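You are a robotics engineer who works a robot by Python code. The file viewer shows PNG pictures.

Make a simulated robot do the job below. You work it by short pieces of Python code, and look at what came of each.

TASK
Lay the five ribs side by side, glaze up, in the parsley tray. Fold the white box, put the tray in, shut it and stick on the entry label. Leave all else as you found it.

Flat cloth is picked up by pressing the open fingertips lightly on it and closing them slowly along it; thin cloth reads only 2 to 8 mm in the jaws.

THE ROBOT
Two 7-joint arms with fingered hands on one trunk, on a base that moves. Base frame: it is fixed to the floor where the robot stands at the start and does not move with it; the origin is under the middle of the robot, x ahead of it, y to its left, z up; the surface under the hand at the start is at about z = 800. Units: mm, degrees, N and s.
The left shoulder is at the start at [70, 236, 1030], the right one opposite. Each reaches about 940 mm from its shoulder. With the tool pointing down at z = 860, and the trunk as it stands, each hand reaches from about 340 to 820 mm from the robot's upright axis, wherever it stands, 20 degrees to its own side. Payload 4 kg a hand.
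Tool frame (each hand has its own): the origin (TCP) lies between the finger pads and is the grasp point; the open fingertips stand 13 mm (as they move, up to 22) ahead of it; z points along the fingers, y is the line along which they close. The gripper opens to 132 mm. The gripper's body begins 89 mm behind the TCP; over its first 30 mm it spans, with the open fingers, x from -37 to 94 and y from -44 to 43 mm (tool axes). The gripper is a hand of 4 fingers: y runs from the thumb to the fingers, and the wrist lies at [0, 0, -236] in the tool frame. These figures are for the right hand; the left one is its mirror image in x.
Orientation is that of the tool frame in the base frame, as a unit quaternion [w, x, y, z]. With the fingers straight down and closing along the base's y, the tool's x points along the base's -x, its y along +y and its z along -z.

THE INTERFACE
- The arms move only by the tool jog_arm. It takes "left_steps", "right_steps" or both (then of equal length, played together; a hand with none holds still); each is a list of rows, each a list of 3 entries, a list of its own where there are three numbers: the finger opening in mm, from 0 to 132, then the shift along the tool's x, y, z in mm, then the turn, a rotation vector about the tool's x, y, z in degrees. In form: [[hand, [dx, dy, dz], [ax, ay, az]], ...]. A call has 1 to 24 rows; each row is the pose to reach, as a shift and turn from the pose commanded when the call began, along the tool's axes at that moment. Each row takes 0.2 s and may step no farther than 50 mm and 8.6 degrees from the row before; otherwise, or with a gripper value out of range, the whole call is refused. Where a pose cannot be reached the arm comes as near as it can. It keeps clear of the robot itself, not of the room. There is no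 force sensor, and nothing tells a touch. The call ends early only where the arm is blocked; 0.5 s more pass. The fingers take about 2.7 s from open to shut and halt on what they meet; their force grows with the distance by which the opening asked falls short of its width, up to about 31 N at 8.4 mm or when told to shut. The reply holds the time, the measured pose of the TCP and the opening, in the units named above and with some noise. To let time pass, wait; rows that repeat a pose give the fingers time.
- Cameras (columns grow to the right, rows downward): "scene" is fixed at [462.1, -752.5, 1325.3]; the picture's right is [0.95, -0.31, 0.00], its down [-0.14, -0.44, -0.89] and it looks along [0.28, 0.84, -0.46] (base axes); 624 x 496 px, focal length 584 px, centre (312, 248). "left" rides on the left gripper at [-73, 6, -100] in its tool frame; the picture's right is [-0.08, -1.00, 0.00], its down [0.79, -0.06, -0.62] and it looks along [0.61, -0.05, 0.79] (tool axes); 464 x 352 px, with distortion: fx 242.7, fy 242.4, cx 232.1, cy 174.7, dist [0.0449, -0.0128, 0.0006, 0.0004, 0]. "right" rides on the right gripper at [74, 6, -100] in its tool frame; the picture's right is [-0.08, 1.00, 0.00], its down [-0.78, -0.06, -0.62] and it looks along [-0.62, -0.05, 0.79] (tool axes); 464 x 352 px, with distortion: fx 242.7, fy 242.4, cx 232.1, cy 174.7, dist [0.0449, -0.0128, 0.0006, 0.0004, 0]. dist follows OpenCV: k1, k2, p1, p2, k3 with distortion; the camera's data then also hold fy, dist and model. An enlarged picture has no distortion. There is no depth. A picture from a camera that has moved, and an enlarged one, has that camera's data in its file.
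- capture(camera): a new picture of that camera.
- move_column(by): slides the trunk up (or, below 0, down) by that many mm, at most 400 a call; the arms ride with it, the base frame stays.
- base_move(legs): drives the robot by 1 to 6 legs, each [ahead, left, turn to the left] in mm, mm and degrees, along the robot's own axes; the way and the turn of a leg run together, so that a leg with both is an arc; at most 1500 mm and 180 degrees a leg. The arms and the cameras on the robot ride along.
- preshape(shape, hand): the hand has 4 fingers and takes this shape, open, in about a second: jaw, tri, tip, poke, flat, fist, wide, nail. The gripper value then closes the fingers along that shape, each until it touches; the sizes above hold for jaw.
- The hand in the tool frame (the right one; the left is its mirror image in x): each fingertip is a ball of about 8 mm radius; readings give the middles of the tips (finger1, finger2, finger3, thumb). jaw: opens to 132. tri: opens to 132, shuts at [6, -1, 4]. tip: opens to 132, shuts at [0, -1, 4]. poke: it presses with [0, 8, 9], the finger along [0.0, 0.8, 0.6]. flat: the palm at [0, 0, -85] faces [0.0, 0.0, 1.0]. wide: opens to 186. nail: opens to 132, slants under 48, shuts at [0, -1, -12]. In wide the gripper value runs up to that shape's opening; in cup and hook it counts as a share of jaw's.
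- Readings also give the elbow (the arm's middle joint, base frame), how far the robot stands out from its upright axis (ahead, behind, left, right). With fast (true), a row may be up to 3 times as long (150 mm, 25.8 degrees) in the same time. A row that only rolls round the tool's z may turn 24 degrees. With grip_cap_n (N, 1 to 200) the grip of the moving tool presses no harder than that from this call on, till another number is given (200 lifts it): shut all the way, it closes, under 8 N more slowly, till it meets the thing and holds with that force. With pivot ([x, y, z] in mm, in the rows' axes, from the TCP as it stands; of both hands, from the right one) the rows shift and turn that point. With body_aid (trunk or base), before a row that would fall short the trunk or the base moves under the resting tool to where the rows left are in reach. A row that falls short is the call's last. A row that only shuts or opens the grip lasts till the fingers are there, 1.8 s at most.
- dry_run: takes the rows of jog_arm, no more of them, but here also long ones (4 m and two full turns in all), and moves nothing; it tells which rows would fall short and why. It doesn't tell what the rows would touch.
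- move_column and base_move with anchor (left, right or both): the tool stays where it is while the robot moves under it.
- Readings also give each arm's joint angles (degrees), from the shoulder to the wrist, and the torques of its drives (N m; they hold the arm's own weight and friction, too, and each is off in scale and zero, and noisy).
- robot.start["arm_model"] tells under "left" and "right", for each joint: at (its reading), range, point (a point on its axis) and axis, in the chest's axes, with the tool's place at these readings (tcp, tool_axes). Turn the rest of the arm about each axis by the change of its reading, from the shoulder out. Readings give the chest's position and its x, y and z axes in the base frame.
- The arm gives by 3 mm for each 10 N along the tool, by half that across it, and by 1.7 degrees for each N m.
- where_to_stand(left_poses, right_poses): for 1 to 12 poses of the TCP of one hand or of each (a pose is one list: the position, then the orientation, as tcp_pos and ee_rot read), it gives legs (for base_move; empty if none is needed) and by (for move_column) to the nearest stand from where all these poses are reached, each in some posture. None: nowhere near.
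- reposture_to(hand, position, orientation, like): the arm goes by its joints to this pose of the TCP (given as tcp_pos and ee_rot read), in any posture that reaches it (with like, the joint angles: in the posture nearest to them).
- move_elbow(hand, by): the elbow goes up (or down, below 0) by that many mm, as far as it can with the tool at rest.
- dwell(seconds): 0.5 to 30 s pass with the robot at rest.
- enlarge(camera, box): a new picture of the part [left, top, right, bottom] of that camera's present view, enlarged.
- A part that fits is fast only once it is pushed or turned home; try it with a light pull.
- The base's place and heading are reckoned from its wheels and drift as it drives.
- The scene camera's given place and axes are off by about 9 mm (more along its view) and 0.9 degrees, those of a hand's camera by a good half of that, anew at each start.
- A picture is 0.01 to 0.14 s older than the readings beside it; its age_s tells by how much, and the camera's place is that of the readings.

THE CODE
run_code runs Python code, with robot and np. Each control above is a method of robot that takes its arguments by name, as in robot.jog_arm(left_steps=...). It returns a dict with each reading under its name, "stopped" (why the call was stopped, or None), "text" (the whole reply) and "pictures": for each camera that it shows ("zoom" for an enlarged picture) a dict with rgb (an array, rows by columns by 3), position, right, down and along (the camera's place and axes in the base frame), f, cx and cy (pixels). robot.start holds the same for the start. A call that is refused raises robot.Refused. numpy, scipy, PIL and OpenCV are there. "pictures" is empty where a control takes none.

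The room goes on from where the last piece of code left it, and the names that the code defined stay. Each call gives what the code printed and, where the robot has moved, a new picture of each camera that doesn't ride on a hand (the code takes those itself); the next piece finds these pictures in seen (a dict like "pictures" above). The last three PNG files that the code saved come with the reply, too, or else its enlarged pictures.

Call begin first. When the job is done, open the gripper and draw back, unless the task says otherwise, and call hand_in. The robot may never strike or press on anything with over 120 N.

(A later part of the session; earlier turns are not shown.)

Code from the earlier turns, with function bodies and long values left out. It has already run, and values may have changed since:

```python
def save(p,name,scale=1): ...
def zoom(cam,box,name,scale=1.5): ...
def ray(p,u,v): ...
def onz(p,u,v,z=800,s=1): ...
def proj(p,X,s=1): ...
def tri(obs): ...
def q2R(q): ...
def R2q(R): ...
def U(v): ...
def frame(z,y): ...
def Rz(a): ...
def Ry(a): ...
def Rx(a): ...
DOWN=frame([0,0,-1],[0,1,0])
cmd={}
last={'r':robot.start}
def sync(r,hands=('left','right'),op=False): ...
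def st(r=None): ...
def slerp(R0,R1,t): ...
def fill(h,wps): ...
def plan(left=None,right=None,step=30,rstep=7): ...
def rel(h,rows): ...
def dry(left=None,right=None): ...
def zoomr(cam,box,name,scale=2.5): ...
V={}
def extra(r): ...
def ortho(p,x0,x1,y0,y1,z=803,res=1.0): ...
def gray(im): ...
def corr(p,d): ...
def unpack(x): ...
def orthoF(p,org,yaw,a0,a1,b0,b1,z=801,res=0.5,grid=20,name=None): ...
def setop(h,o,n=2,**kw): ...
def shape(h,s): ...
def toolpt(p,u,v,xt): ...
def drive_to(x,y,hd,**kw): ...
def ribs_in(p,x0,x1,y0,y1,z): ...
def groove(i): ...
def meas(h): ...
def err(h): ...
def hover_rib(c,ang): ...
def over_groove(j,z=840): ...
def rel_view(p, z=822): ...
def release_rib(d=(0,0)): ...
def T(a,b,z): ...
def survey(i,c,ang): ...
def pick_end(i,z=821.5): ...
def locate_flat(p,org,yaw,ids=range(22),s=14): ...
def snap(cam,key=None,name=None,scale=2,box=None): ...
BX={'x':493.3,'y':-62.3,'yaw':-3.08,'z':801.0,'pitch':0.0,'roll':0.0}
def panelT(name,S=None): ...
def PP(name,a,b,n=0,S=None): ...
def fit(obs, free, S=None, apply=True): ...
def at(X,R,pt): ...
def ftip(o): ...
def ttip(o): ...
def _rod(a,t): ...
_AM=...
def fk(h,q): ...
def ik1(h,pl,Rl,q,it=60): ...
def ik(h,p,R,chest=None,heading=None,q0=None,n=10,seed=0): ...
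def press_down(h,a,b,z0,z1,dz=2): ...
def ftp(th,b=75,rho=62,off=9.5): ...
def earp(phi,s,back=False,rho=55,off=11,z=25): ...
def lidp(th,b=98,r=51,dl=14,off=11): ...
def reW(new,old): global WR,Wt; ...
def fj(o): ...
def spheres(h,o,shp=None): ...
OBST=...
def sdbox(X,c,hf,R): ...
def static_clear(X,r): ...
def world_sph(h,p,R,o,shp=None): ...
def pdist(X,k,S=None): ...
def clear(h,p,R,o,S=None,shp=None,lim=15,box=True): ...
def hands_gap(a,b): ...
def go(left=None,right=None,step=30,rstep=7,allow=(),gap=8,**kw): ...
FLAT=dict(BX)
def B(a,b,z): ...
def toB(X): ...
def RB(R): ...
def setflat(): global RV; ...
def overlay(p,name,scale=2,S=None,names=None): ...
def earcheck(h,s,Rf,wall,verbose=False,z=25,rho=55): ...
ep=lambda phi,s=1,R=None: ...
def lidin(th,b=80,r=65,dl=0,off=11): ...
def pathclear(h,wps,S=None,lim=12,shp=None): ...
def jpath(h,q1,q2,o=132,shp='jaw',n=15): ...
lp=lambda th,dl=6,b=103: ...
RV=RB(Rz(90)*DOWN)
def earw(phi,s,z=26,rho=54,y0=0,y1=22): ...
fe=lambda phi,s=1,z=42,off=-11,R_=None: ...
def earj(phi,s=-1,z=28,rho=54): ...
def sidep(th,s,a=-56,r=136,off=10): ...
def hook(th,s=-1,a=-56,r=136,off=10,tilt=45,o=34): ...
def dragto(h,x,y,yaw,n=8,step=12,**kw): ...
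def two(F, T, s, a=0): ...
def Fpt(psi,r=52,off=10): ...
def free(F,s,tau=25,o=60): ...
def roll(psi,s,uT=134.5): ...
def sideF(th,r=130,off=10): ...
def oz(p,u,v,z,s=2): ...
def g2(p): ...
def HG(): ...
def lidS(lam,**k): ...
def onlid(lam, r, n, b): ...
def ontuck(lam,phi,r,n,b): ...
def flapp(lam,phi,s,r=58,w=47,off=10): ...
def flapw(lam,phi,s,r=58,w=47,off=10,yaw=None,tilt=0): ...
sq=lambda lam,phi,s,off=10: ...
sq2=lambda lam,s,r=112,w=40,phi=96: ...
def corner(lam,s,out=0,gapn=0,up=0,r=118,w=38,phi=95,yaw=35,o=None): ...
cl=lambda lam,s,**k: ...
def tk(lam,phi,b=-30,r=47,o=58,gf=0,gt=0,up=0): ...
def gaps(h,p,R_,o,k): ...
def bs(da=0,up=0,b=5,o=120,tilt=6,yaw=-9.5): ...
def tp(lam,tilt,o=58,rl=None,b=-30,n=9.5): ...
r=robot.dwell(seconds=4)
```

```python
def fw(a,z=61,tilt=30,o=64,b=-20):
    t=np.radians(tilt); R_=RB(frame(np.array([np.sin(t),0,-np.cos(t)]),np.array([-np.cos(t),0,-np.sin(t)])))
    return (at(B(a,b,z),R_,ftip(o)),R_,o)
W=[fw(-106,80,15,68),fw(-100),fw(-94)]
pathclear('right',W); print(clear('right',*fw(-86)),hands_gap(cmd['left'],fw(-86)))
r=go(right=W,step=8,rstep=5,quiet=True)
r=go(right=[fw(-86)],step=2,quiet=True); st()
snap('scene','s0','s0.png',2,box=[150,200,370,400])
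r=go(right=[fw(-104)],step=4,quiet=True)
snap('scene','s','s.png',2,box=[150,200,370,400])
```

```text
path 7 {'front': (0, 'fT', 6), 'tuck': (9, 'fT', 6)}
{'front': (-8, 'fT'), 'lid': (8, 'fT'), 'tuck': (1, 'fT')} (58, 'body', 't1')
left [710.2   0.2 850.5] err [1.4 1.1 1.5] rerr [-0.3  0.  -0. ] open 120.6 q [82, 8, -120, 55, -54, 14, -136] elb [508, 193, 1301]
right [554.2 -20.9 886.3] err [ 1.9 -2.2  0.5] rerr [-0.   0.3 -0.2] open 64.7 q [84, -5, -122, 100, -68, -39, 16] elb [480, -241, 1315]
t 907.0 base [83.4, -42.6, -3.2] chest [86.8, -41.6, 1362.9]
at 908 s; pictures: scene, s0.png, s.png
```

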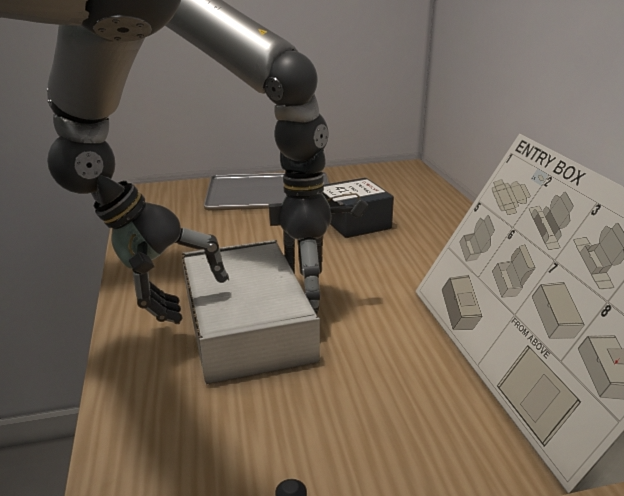

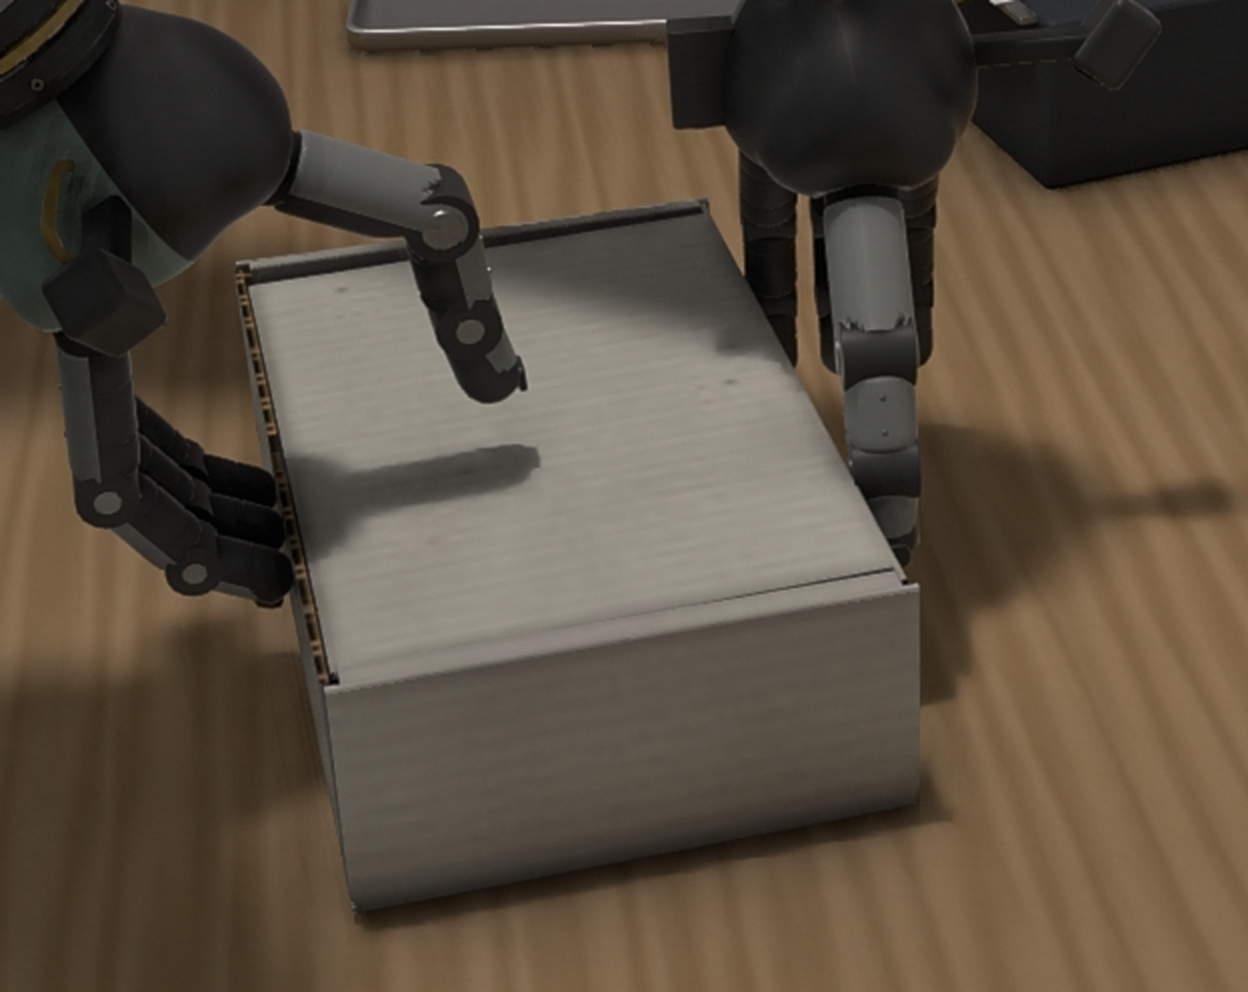

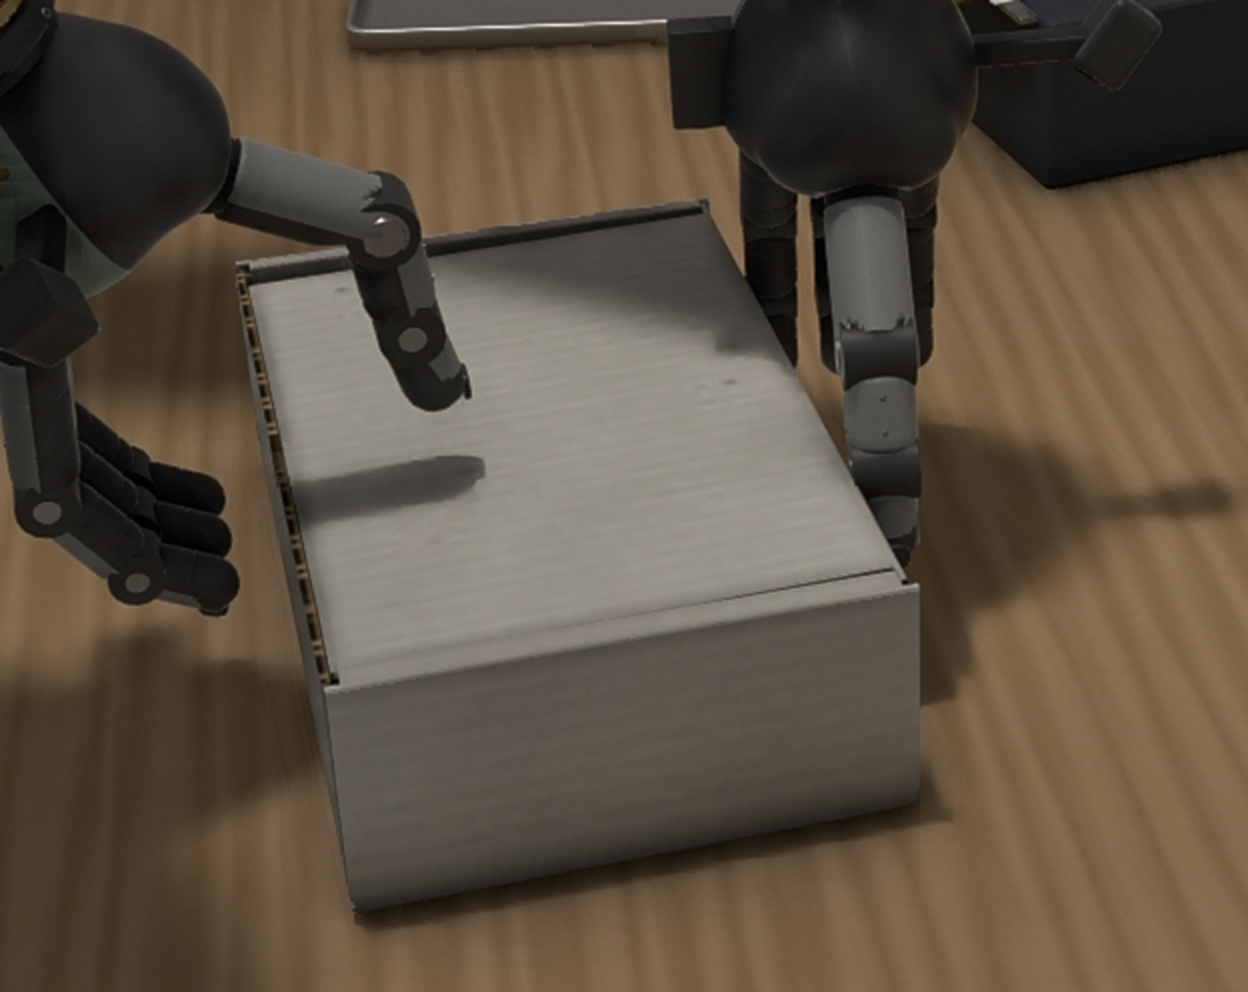

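```python
BX.update(front=91)
r=go(left=[bs(12)],step=6,quiet=True)
WL=[bs(16,120,b=20),(np.array([700,150,1020.]),DOWN,90)]
WRr=[(cmd['right'][0]+[-15,-15,80],cmd['right'][1],64),(np.array([540,-220,1040.]),RV,64)]
pathclear('left',WL); pathclear('right',WRr)
r=go(left=WL,right=WRr,step=25,quiet=True); st()
snap('scene','bd','bd.png',2,box=[470,300,624,460]); snap('scene','dz','dz.png',2,box=[305,165,405,245]); snap('scene','s','s.png',2,box=[150,200,370,400])
```

```text
path 19 {'back': (12, 'f1', 0)}
path 20 {}
left [ 700.6  151.6 1021.3] err [0.6 1.6 1.3] rerr [-0.5 -0.1 -0. ] open 90.2 q [102, 31, -116, 81, -71, 13, -127] elb [481, 328, 1414]
right [ 541.2 -221.  1041.4] err [ 1.2 -1.   1.4] rerr [-0.1  0.1 -0.2] open 63.8 q [110, 33, -118, 116, -68, 8, -10] elb [422, -461, 1456]
t 912.5 base [83.5, -42.6, -3.2] chest [87.1, -41.9, 1362.8]
at 913 s; pictures: scene, bd.png, dz.png, s.png
```

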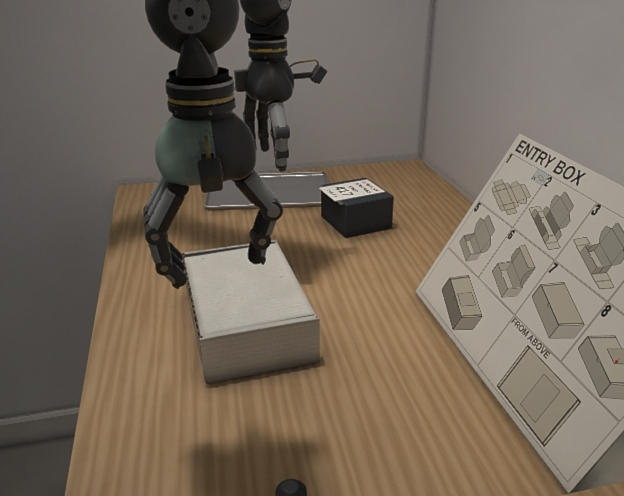

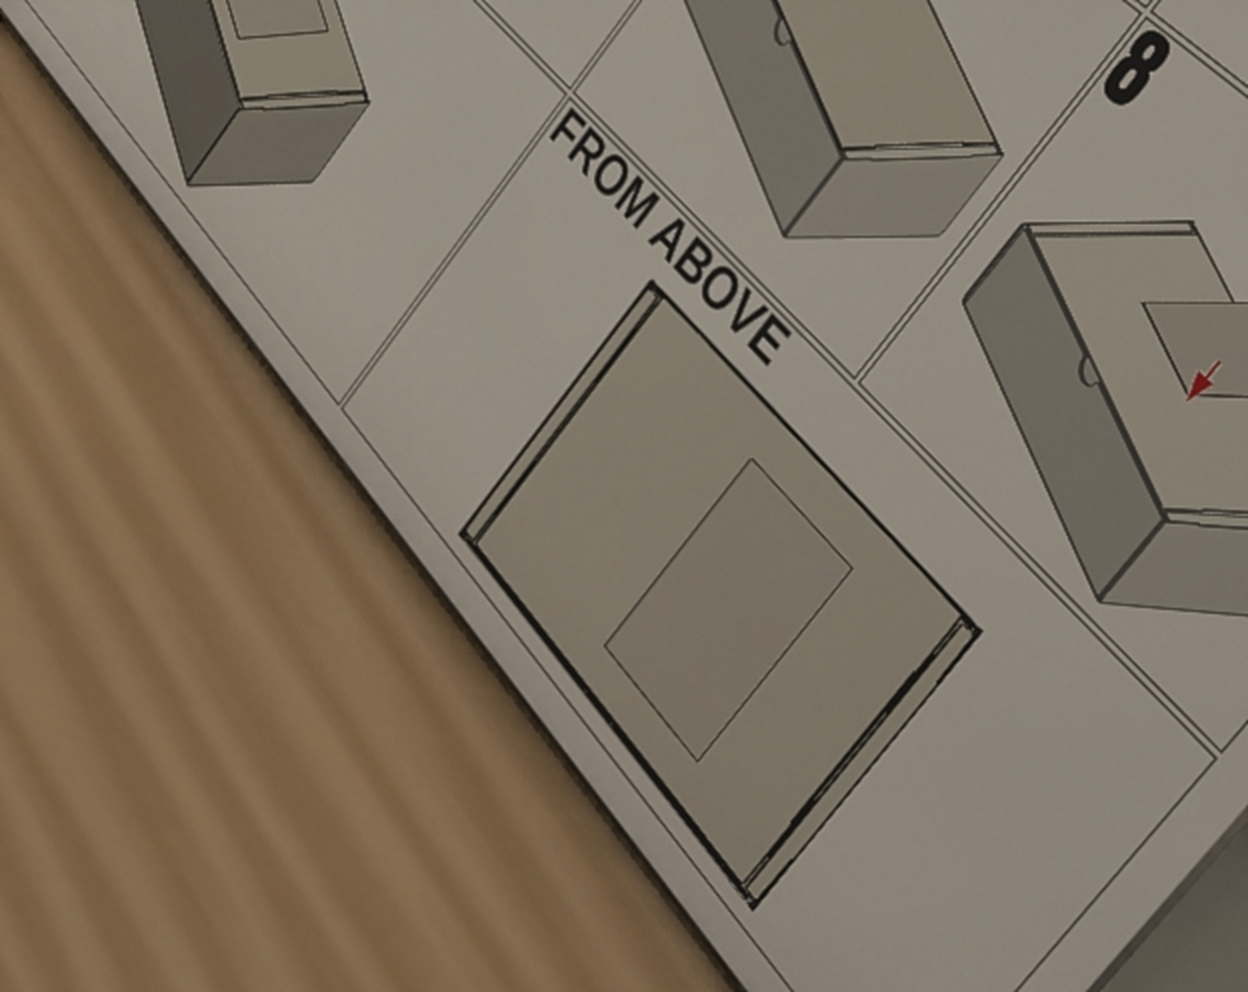

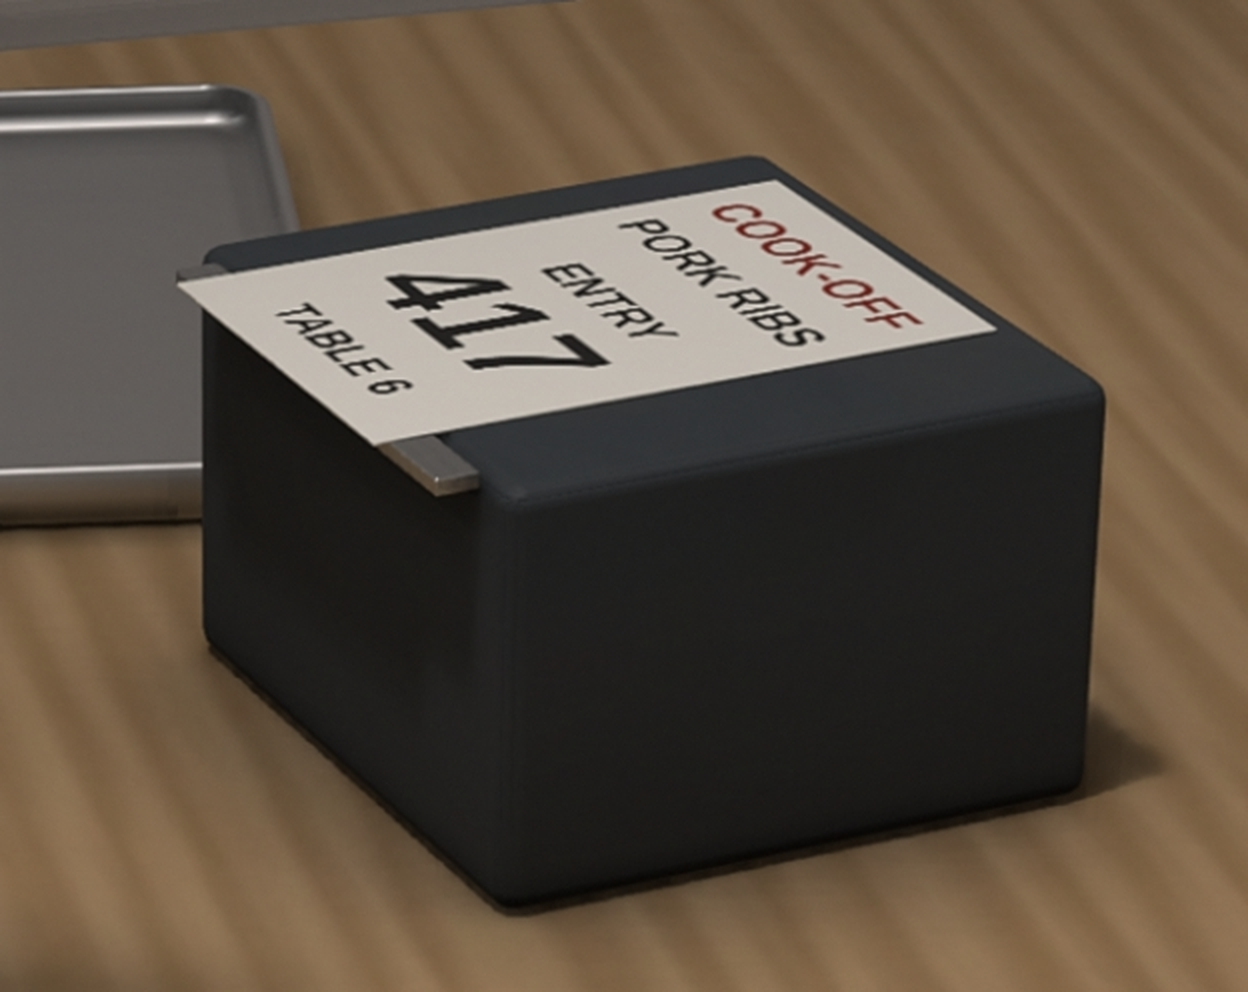

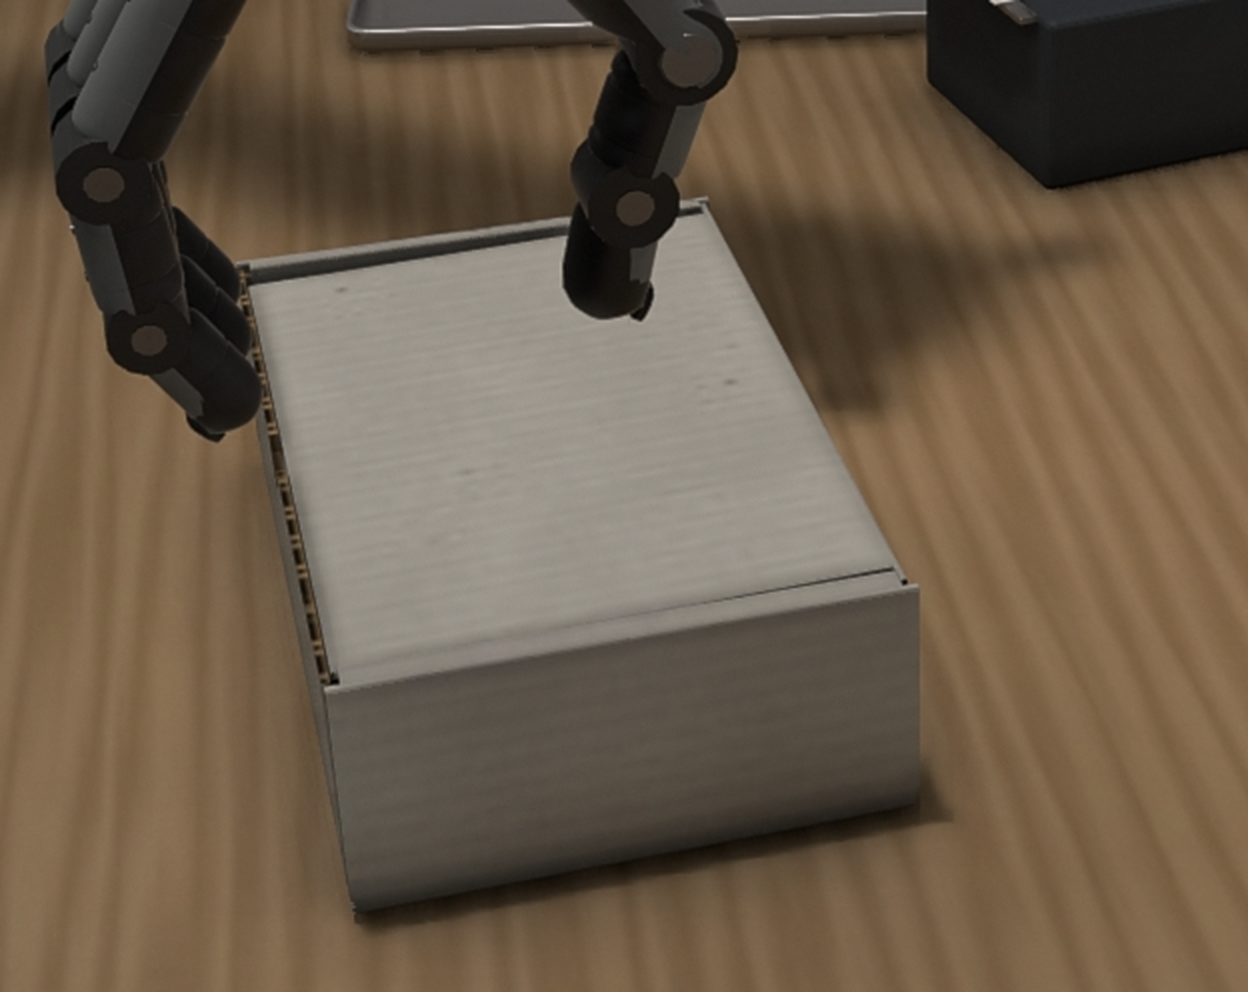

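```python
import cv2
Hm=cv2.getPerspectiveTransform(np.float32([(652,282),(982,632),(754,908),(460,534)]),np.float32([(80.5,125.5),(80.5,-125.5),(-80.5,-125.5),(-80.5,125.5)]))
L=cv2.perspectiveTransform(np.float32([[(752,459),(853,569),(697,762),(605,647)]]),Hm)[0]; print(np.round(L,1),L.mean(0))
print(OBST)
for z in (872,874,876):
    C=np.array([onz(V['dz'],u,v,z,2) for u,v in ((178,283),(374,445),(997,330),(779,180))]); print(z,np.round(C[:,:2],1).tolist(),np.round([np.linalg.norm(C[i]-C[(i+1)%4]) for i in range(4)],1))
print([np.round(onz(V['dz'],u,v,801,2),1) for u,v in ((205,640),(510,915),(1085,788))])
print([np.round(onz(V['dz'],u,v,873,2),1) for u,v in ((176,272),(435,482),(478,476))])
```

```text
[[ 57.3  18.3]
 [ 57.3 -58.5]
 [-58.3 -58.3]
 [-58.   17.9]] [ -0.423 -20.142]
{'disp': ([907, 298, 837], [68, 62, 38], 5), 'tray': ([0, 0, 0], [1, 1, 1], 0), 'pan': ([775, 520, 805], [142, 92, 7], -15), 'table2': ([750, -850, 830], [430, 400, 22], -5.5), 'grater': ([520, -555, 960], [75, 75, 130], -5), 'wallL': ([700, 887, 1000], [900, 200, 900], -5.7), 'wallB': ([1375, 0, 1000], [200, 900, 900], -5.7), 'table': ([790, 110, 785], [408, 545, 14], -5.7)}
872 [[845.2, 325.8], [851.4, 248.9], [965.8, 259.6], [959.8, 335.8]] [ 77.1 114.9  76.5 115.1]
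874 [[843.5, 321.0], [849.7, 244.5], [963.6, 255.1], [957.6, 331.0]] [ 76.8 114.4  76.2 114.6]
876 [[841.8, 316.2], [848.0, 240.1], [961.4, 250.6], [955.5, 326.2]] [ 76.4 113.9  75.8 114.1]
[array([853. , 334.5, 801. ]), array([863.4, 216.7, 801. ]), array([971.2, 228.5, 801. ])]
[array([845.7, 328.3, 873. ]), array([854.3, 229.4, 873. ]), array([861.5, 229.3, 873. ])]
at 913 s; pictures: none, as the robot has not moved
```

```python
LB=dict(x=846.6,y=282.8,z=874.,yaw=5.1)   # middle of near edge
def Lp(u,v,w): return Rz(LB['yaw']).apply([u,v,w])+np.array([LB['x'],LB['y'],LB['z']])
def Rt(tilt,yaw):   # thumb far/up, fingers near/down; tilt from vertical, wrist toward robot
    t=np.radians(tilt); return Rz(yaw)*frame(np.array([np.sin(t),0,-np.cos(t)]),np.array([-np.cos(t),0,-np.sin(t)]))
def dg(u,w,tilt=30,o=70,v=0): R_=Rt(tilt,LB['yaw']); return (at(Lp(u,v,8+w),R_,ttip(o)),R_,o)
def pn(u,w=0,tilt=80,o=30,v=0): R_=Rt(tilt,LB['yaw']); return (at(Lp(u,v,w),R_,np.array([0,-1,4.5])),R_,o)
ch=np.array(last['r']['chest position'])
for dz in (0,-100,-160,-220):
    c=ch+[0,0,dz]
    print(dz,[ik('left',*w[:2],chest=c,q0=[90,20,-116,70,-60,0,-40],n=1) for w in (dg(40,0),dg(8,0),pn(-22))])
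    R_=Rt(62,-2); print('   place',ik('left',B(-45,-20,125),R_,chest=c,q0=[90,20,-116,100,-60,-40,0],n=3))
print(clear('left',*dg(40,0),lim=30),clear('left',*dg(8,0),lim=30),clear('left',*pn(-22),lim=30))
```

```text
0 [[([67, 38, -91, 56, -39, -18, -71], 45, [447, 362, 1248])], [([65, 43, -91, 67, -39, -22, -68], 45, [428, 390, 1250])], [([36, 39, -87, 62, 46, -23, -107], 38, [349, 372, 1130])]]
   place [([65, 20, -119, 115, -41, -99, -22], 16, [471, 263, 1209]), ([-24, -5, -37, 115, 43, -23, 159], 13, [49, 148, 1038])]
-100 [[([80, 44, -96, 68, -49, -17, -62], 35, [446, 391, 1212])], [([80, 49, -97, 78, -49, -21, -58], 35, [429, 414, 1215])], [([42, 51, -87, 85, 43, -33, -112], 41, [346, 430, 1086])]]
   place [([-17, -6, -47, 128, 62, -33, 141], 16, [82, 134, 929]), ([63, 30, -104, 130, -26, -103, -51], 12, [454, 318, 1114])]
-160 [[([89, 45, -101, 73, -54, -14, -56], 30, [446, 398, 1194])], [([90, 50, -102, 82, -55, -18, -52], 29, [428, 419, 1197])], [([48, 57, -88, 94, 40, -39, -112], 44, [343, 454, 1062])]]
   place [([61, 33, -95, 136, -15, -106, -70], 8, [444, 334, 1050]), ([-16, -15, -49, 135, 71, -34, 122], 8, [93, 78, 881])]
-220 [[([99, 45, -107, 75, -58, -10, -52], 26, [443, 399, 1175])], [([100, 50, -108, 85, -59, -13, -48], 25, [426, 420, 1179])], [([55, 62, -89, 102, 34, -44, -110], 42, [339, 472, 1037])]]
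   place [([58, 32, -86, 141, -5, -110, -88], 3, [441, 333, 982])]
{'disp': (-1, 'tT')} {'disp': (-1, 'tT')} {'disp': (16, 'fT'), 'table': (24, 'f1')}
at 913 s; pictures: none, as the robot has not moved
```

```python
W=[(np.array([740,240,1010.]),Rt(15,-45),80),dg(40,50)]
pathclear('left',W,lim=30)
r=go(left=W,step=25,quiet=True); st()
snap('left','l','l.png',2); snap('scene','dz2','dz.png',2,box=[290,130,420,245])
```

```text
path 17 {'disp': (27, 'fT', 16)}
left [846.9 282.7 913.4] err [ 0.8 -0.1  0.2] rerr [-0.2 -0.2  0. ] open 70.1 q [78, 41, -102, 64, -41, -15, -61] elb [449, 377, 1299]
right [ 541.2 -220.6 1040.9] err [ 1.2 -0.6  0.9] rerr [-0.2  0.1 -0.2] open 63.8 q [110, 32, -118, 115, -68, 8, -10] elb [422, -461, 1459]
t 916.0 base [83.5, -42.6, -3.2] chest [87.3, -42.1, 1364.8]
at 916 s; pictures: scene, l.png, dz.png
```

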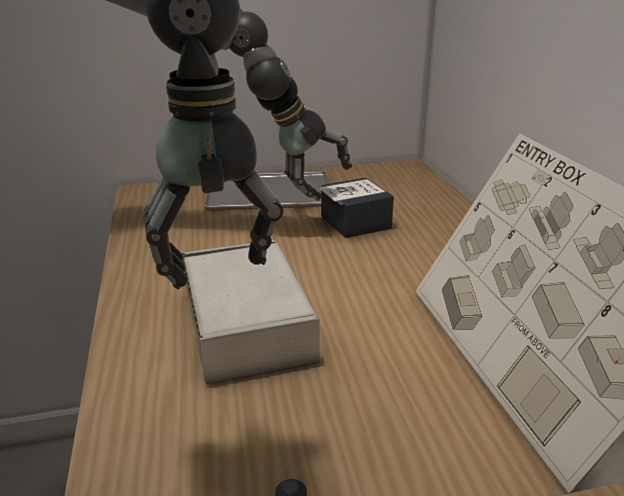

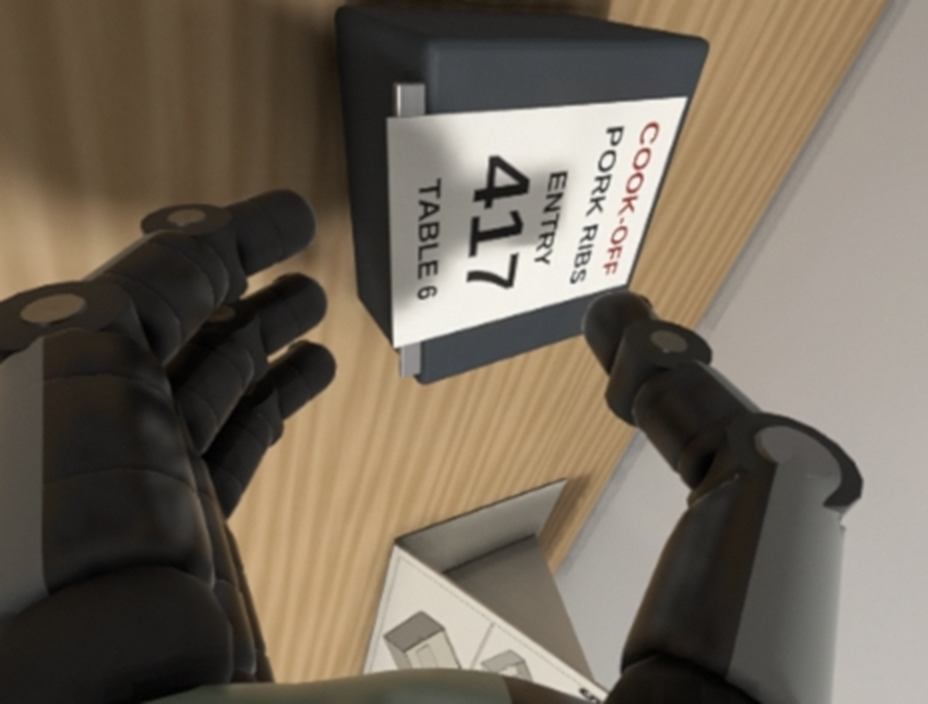

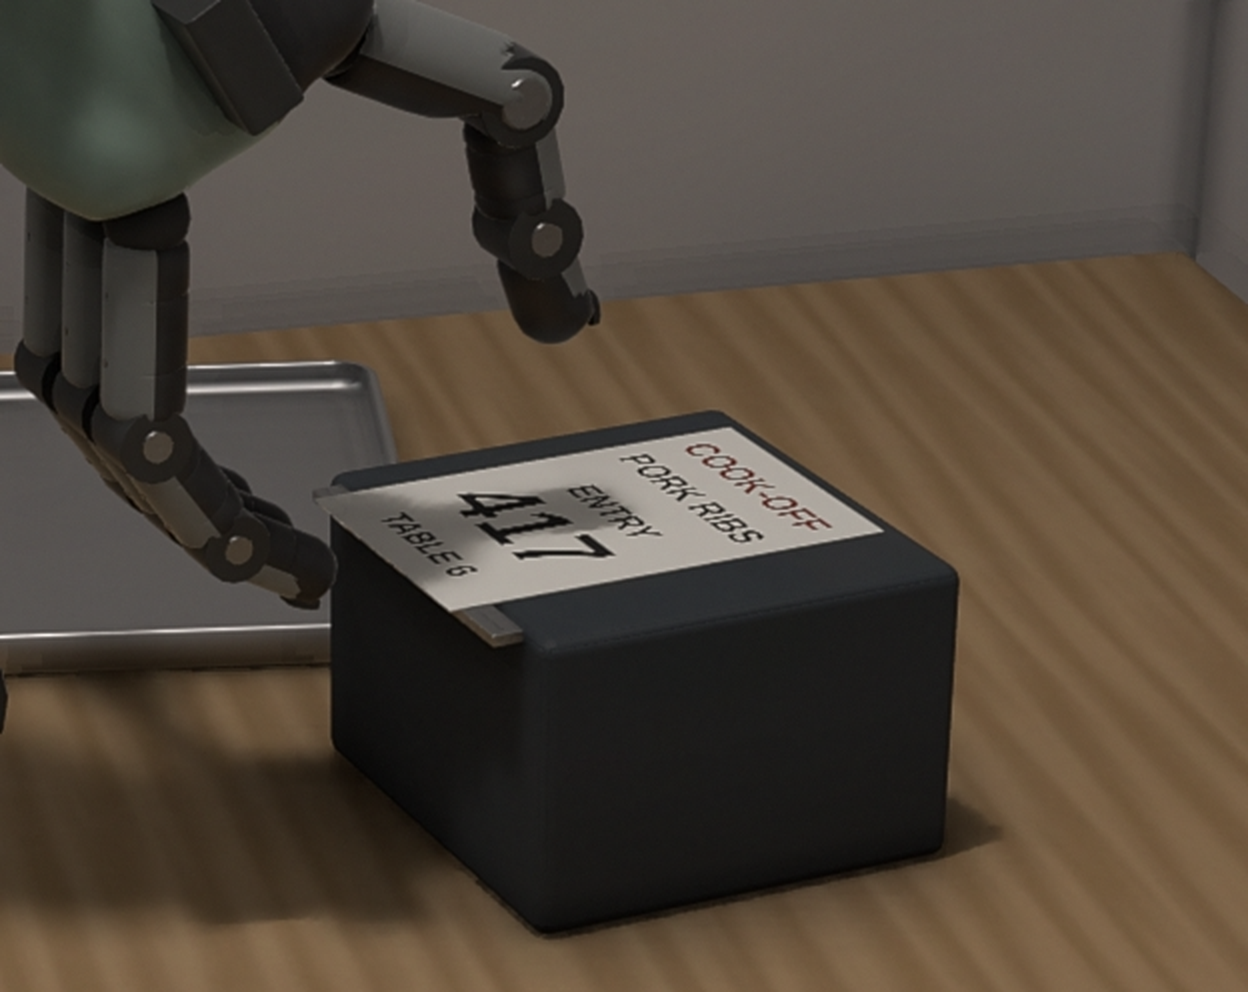

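```python
lp=[(387,118),(394,347),(628,284),(687,97)]; sp=[(178,283),(374,445),(997,330),(779,180)]
for a_,b_ in zip(lp,sp): print(tri([(V['l'],*a_,2),(V['dz'],*b_,2)]))
for z in (870,872,874,876):
    C=np.array([onz(V['l'],u,v,z,2) for u,v in lp]); print(z,np.round(C[:,:2],1).tolist(),np.round([np.linalg.norm(C[i]-C[(i+1)%4]) for i in range(4)],1))
print({k:v for k,v in last['r'].items() if 'torq' in k or 'tip' in k.lower()})
```

```text
(array([844.568, 325.317, 872.032]), [0.4, 0.4])
(array([850.86 , 247.689, 872.527]), [0.1, 0.1])
(array([966.076, 258.337, 873.809]), [1.5, 1.5])
(array([960.327, 335.882, 872.678]), [0.8, 0.8])
870 [[845.0, 325.0], [852.0, 245.7], [974.0, 254.7], [965.3, 335.4]] [ 79.6 122.3  81.2 120.8]
872 [[844.1, 325.4], [851.1, 247.3], [971.2, 256.2], [962.6, 335.7]] [ 78.4 120.5  80.  119. ]
874 [[843.2, 325.9], [850.1, 248.9], [968.4, 257.7], [960.0, 336.0]] [ 77.2 118.7  78.8 117.2]
876 [[842.4, 326.3], [849.1, 250.6], [965.6, 259.2], [957.3, 336.3]] [ 76.1 116.8  77.6 115.4]
{'left_fingertips': [[-22.8, 43.4, 4.9], [-0.6, 43.0, 5.8], [23.1, 43.2, 6.2], [0.4, -43.8, 4.1]], 'left_joint torques': [22.53, 2.44, 8.23, -0.58, 0.84, -0.15, -0.14], 'right_fingertips': [[22.7, 39.7, 5.5], [0.4, 39.9, 4.7], [-22.1, 39.4, 5.2], [-0.3, -41.1, 2.8]], 'right_joint torques': [17.49, -0.9, 7.57, -0.19, -0.03, 0.08, -0.19]}
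at 916 s; pictures: none, as the robot has not moved
```

```python
LB.update(x=847.4,y=286.8,z=872.7,yaw=4.8)
def tipw(h,i):
    p_,R_=meas(h)[:2]; return p_+R_.apply(last['r'][h+'_fingertips'][i])
r=go(left=[dg(42,8)],step=12,quiet=True)
for w in (2,0,-1.5,-3):
    r=go(left=[dg(42,w)],step=3,quiet=True); print(w,np.round(tipw('left',3),1),np.round(meas('left')[0]-cmd['left'][0],1),last['r']['left_joint torques'],last['r']['left_fingertips'][3])
snap('scene','dz2','dz0.png',2,box=[300,150,410,240])
r=go(left=[dg(32,-3)],step=2.5,quiet=True); print(np.round(tipw('left',3),1),np.round(meas('left')[0]-cmd['left'][0],1))
snap('left','l','l.png',2); snap('scene','dz2','dz.png',2,box=[300,150,410,240])
```

```text
NOT MOVED, clearance: {('left', 'disp'): (6, 'tT', 3)}
Traceback (most recent call last):
  File "code221", line 4, in <module>
    r=go(left=[dg(42,8)],step=12,quiet=True)
  File "code84", line 53, in go
    if bad: print('NOT MOVED, clearance:',bad); raise RuntimeError('clearance')
                                                ^^^^^^^^^^^^^^^^^^^^^^^^^^^^^^^
RuntimeError: clearance
at 916 s; pictures: none, as the robot has not moved
```

```python
AL=('disp',)
r=go(left=[dg(42,8)],step=12,quiet=True,allow=AL)
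for w in (2,0,-1.5,-3):
    r=go(left=[dg(42,w)],step=3,quiet=True,allow=AL); print(w,np.round(tipw('left',3),1),np.round(meas('left')[0]-cmd['left'][0],1),last['r']['left_joint torques'],last['r']['left_fingertips'][3])
snap('scene','dz2','dz0.png',2,box=[300,150,410,240])
r=go(left=[dg(32,-3)],step=2.5,quiet=True,allow=AL); print(np.round(tipw('left',3),1),np.round(meas('left')[0]-cmd['left'][0],1))
snap('left','l','l.png',2); snap('scene','dz2','dz.png',2,box=[300,150,410,240])
```

```text
2 [890.1 289.7 883.7] [ 1.3 -0.   1.4] [21.74, 2.33, 7.29, -0.24, 0.92, -0.1, -0.16] [0.4, -43.8, 4.1]
0 [891.1 289.4 884.2] [ 1.2 -0.5  2.5] [21.21, 1.76, 6.68, -0.38, 0.71, 0.03, -0.11] [0.3, -45.5, 3.6]
-1.5 [893.7 288.4 882.7] [ 2.3 -1.7  2.6] [19.78, 1.38, 6.41, -0.11, 0.69, 0.18, -0.21] [0.3, -46.7, 4.5]
-3 [891.8 289.1 882.7] [ 2.7 -1.8  3.6] [18.48, 0.35, 5.87, -0.55, 0.35, 0.38, -0.24] [-0.6, -45.0, 3.2]
[884.4 289.5 882.4] [ 3.2 -0.8  4.1]
at 922 s; pictures: scene, dz0.png, l.png, dz.png
```

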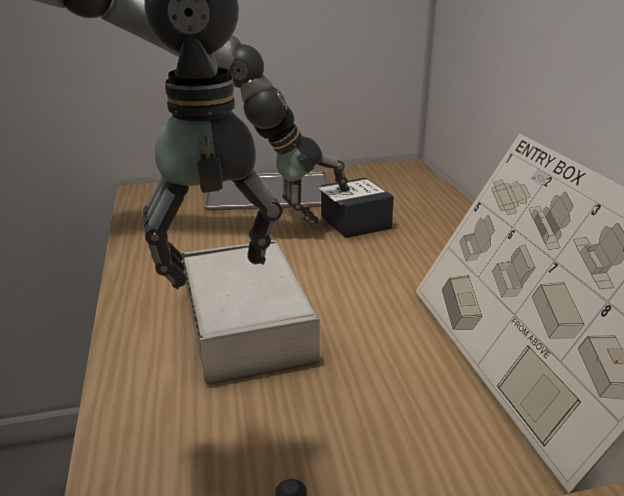

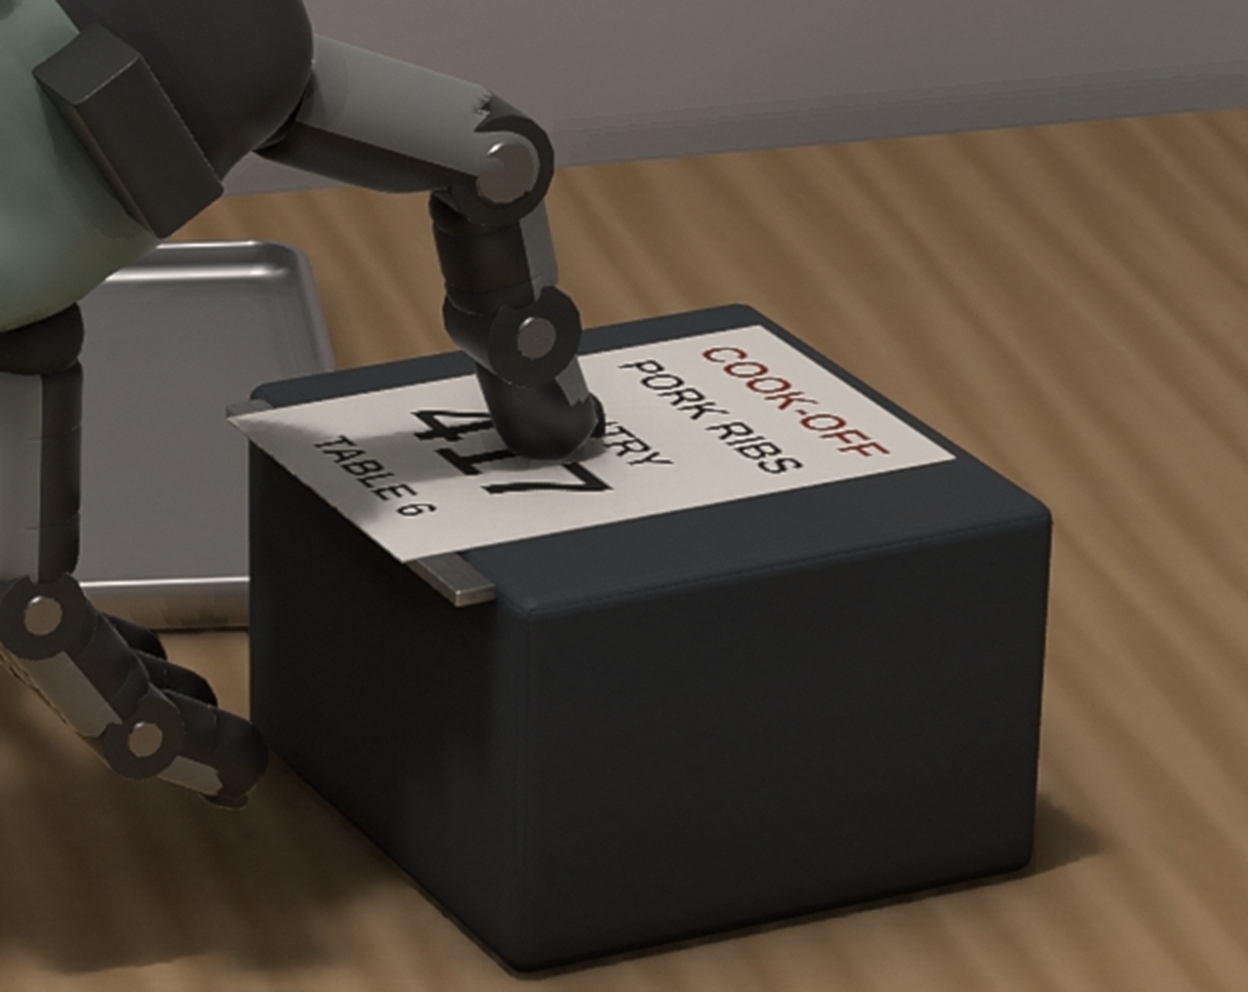

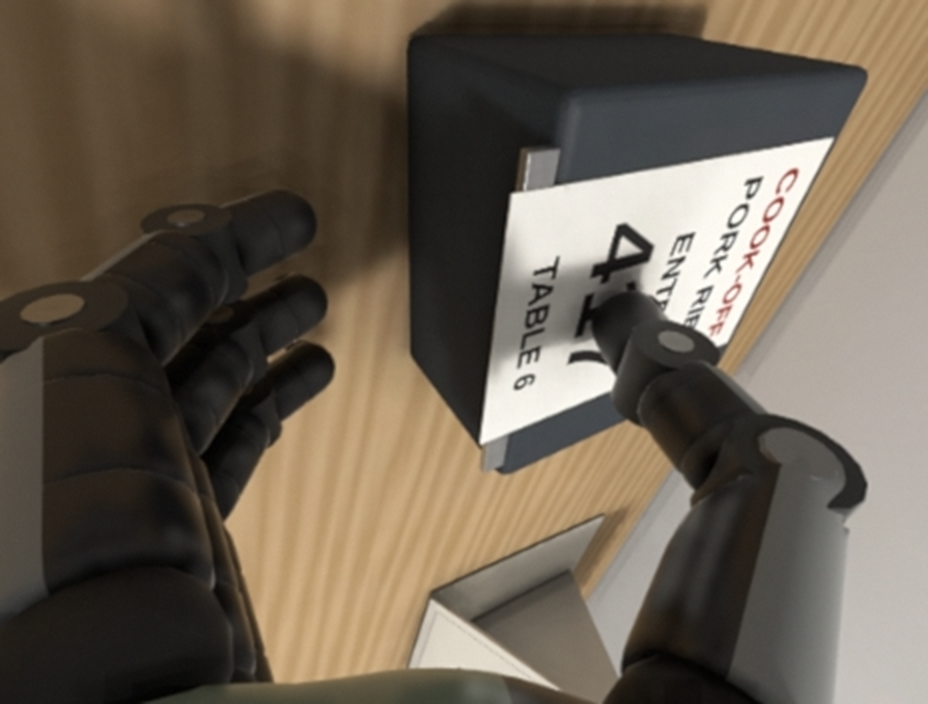

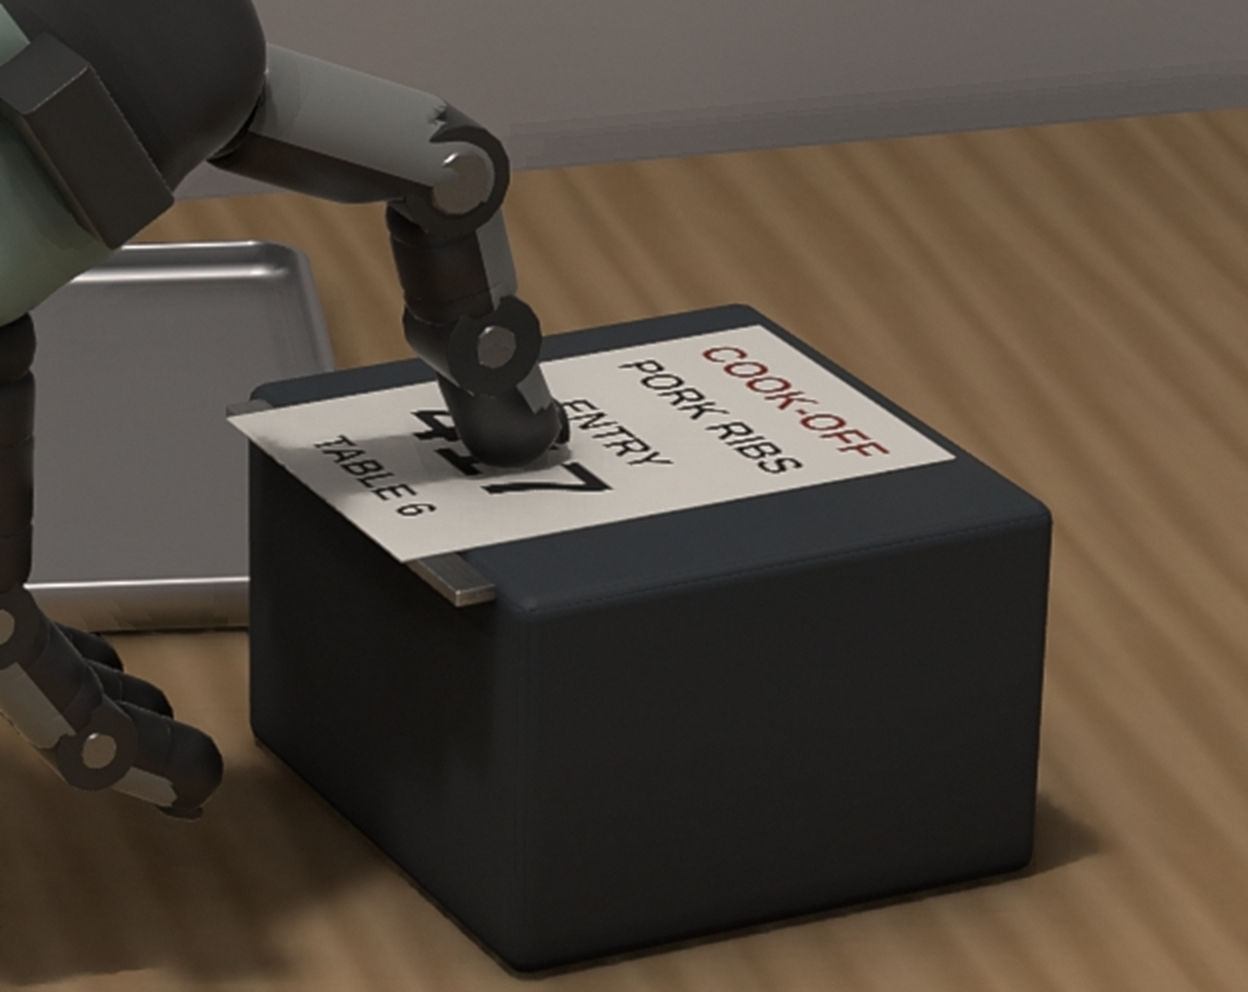

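```python
r=go(left=[dg(32,10)],step=6,quiet=True,allow=AL); r=go(left=[dg(10,100)],step=25,quiet=True,allow=AL)
print(_AM['left']['rg'])
for s_ in ('flat','poke'):
    shape('left',s_); print(s_,last['r']['left_fingertips'],last['r'].get('left_opening'))
    snap('scene',s_,s_+'.png',2,box=[255,70,385,200])
print([k for k in last['r']])
```

```text
[[ -66.  170.]
 [ -23.  147.]
 [-147.  147.]
 [   2.  144.]
 [ -84.   84.]
 [-115.  115.]
 [-172.  172.]]
flat [[-22.5, 13.3, 14.9], [0.3, 29.9, 15.5], [23.3, 12.6, 15.1], [0.1, 19.8, 1.2]] 0.0
poke [[-23.9, 10.0, -31.1], [0.1, 10.0, -30.8], [22.8, 8.2, -28.7], [0.0, 4.3, 4.9]] 0.0
['stopped', 'text', 'time', 'left_tcp_pos', 'left_ee_rot', 'left_opening', 'left_shape', 'left_fingertips', 'left_joint angles', 'left_joint torques', 'left_elbow', 'right_tcp_pos', 'right_ee_rot', 'right_opening', 'right_shape', 'right_fingertips', 'right_joint angles', 'right_joint torques', 'right_elbow', 'trunk travel left (down, up)', 'robot x, y, heading', 'stands out', 'chest position', 'chest axes', 'pictures']
at 926 s; pictures: scene, flat.png, poke.png
```

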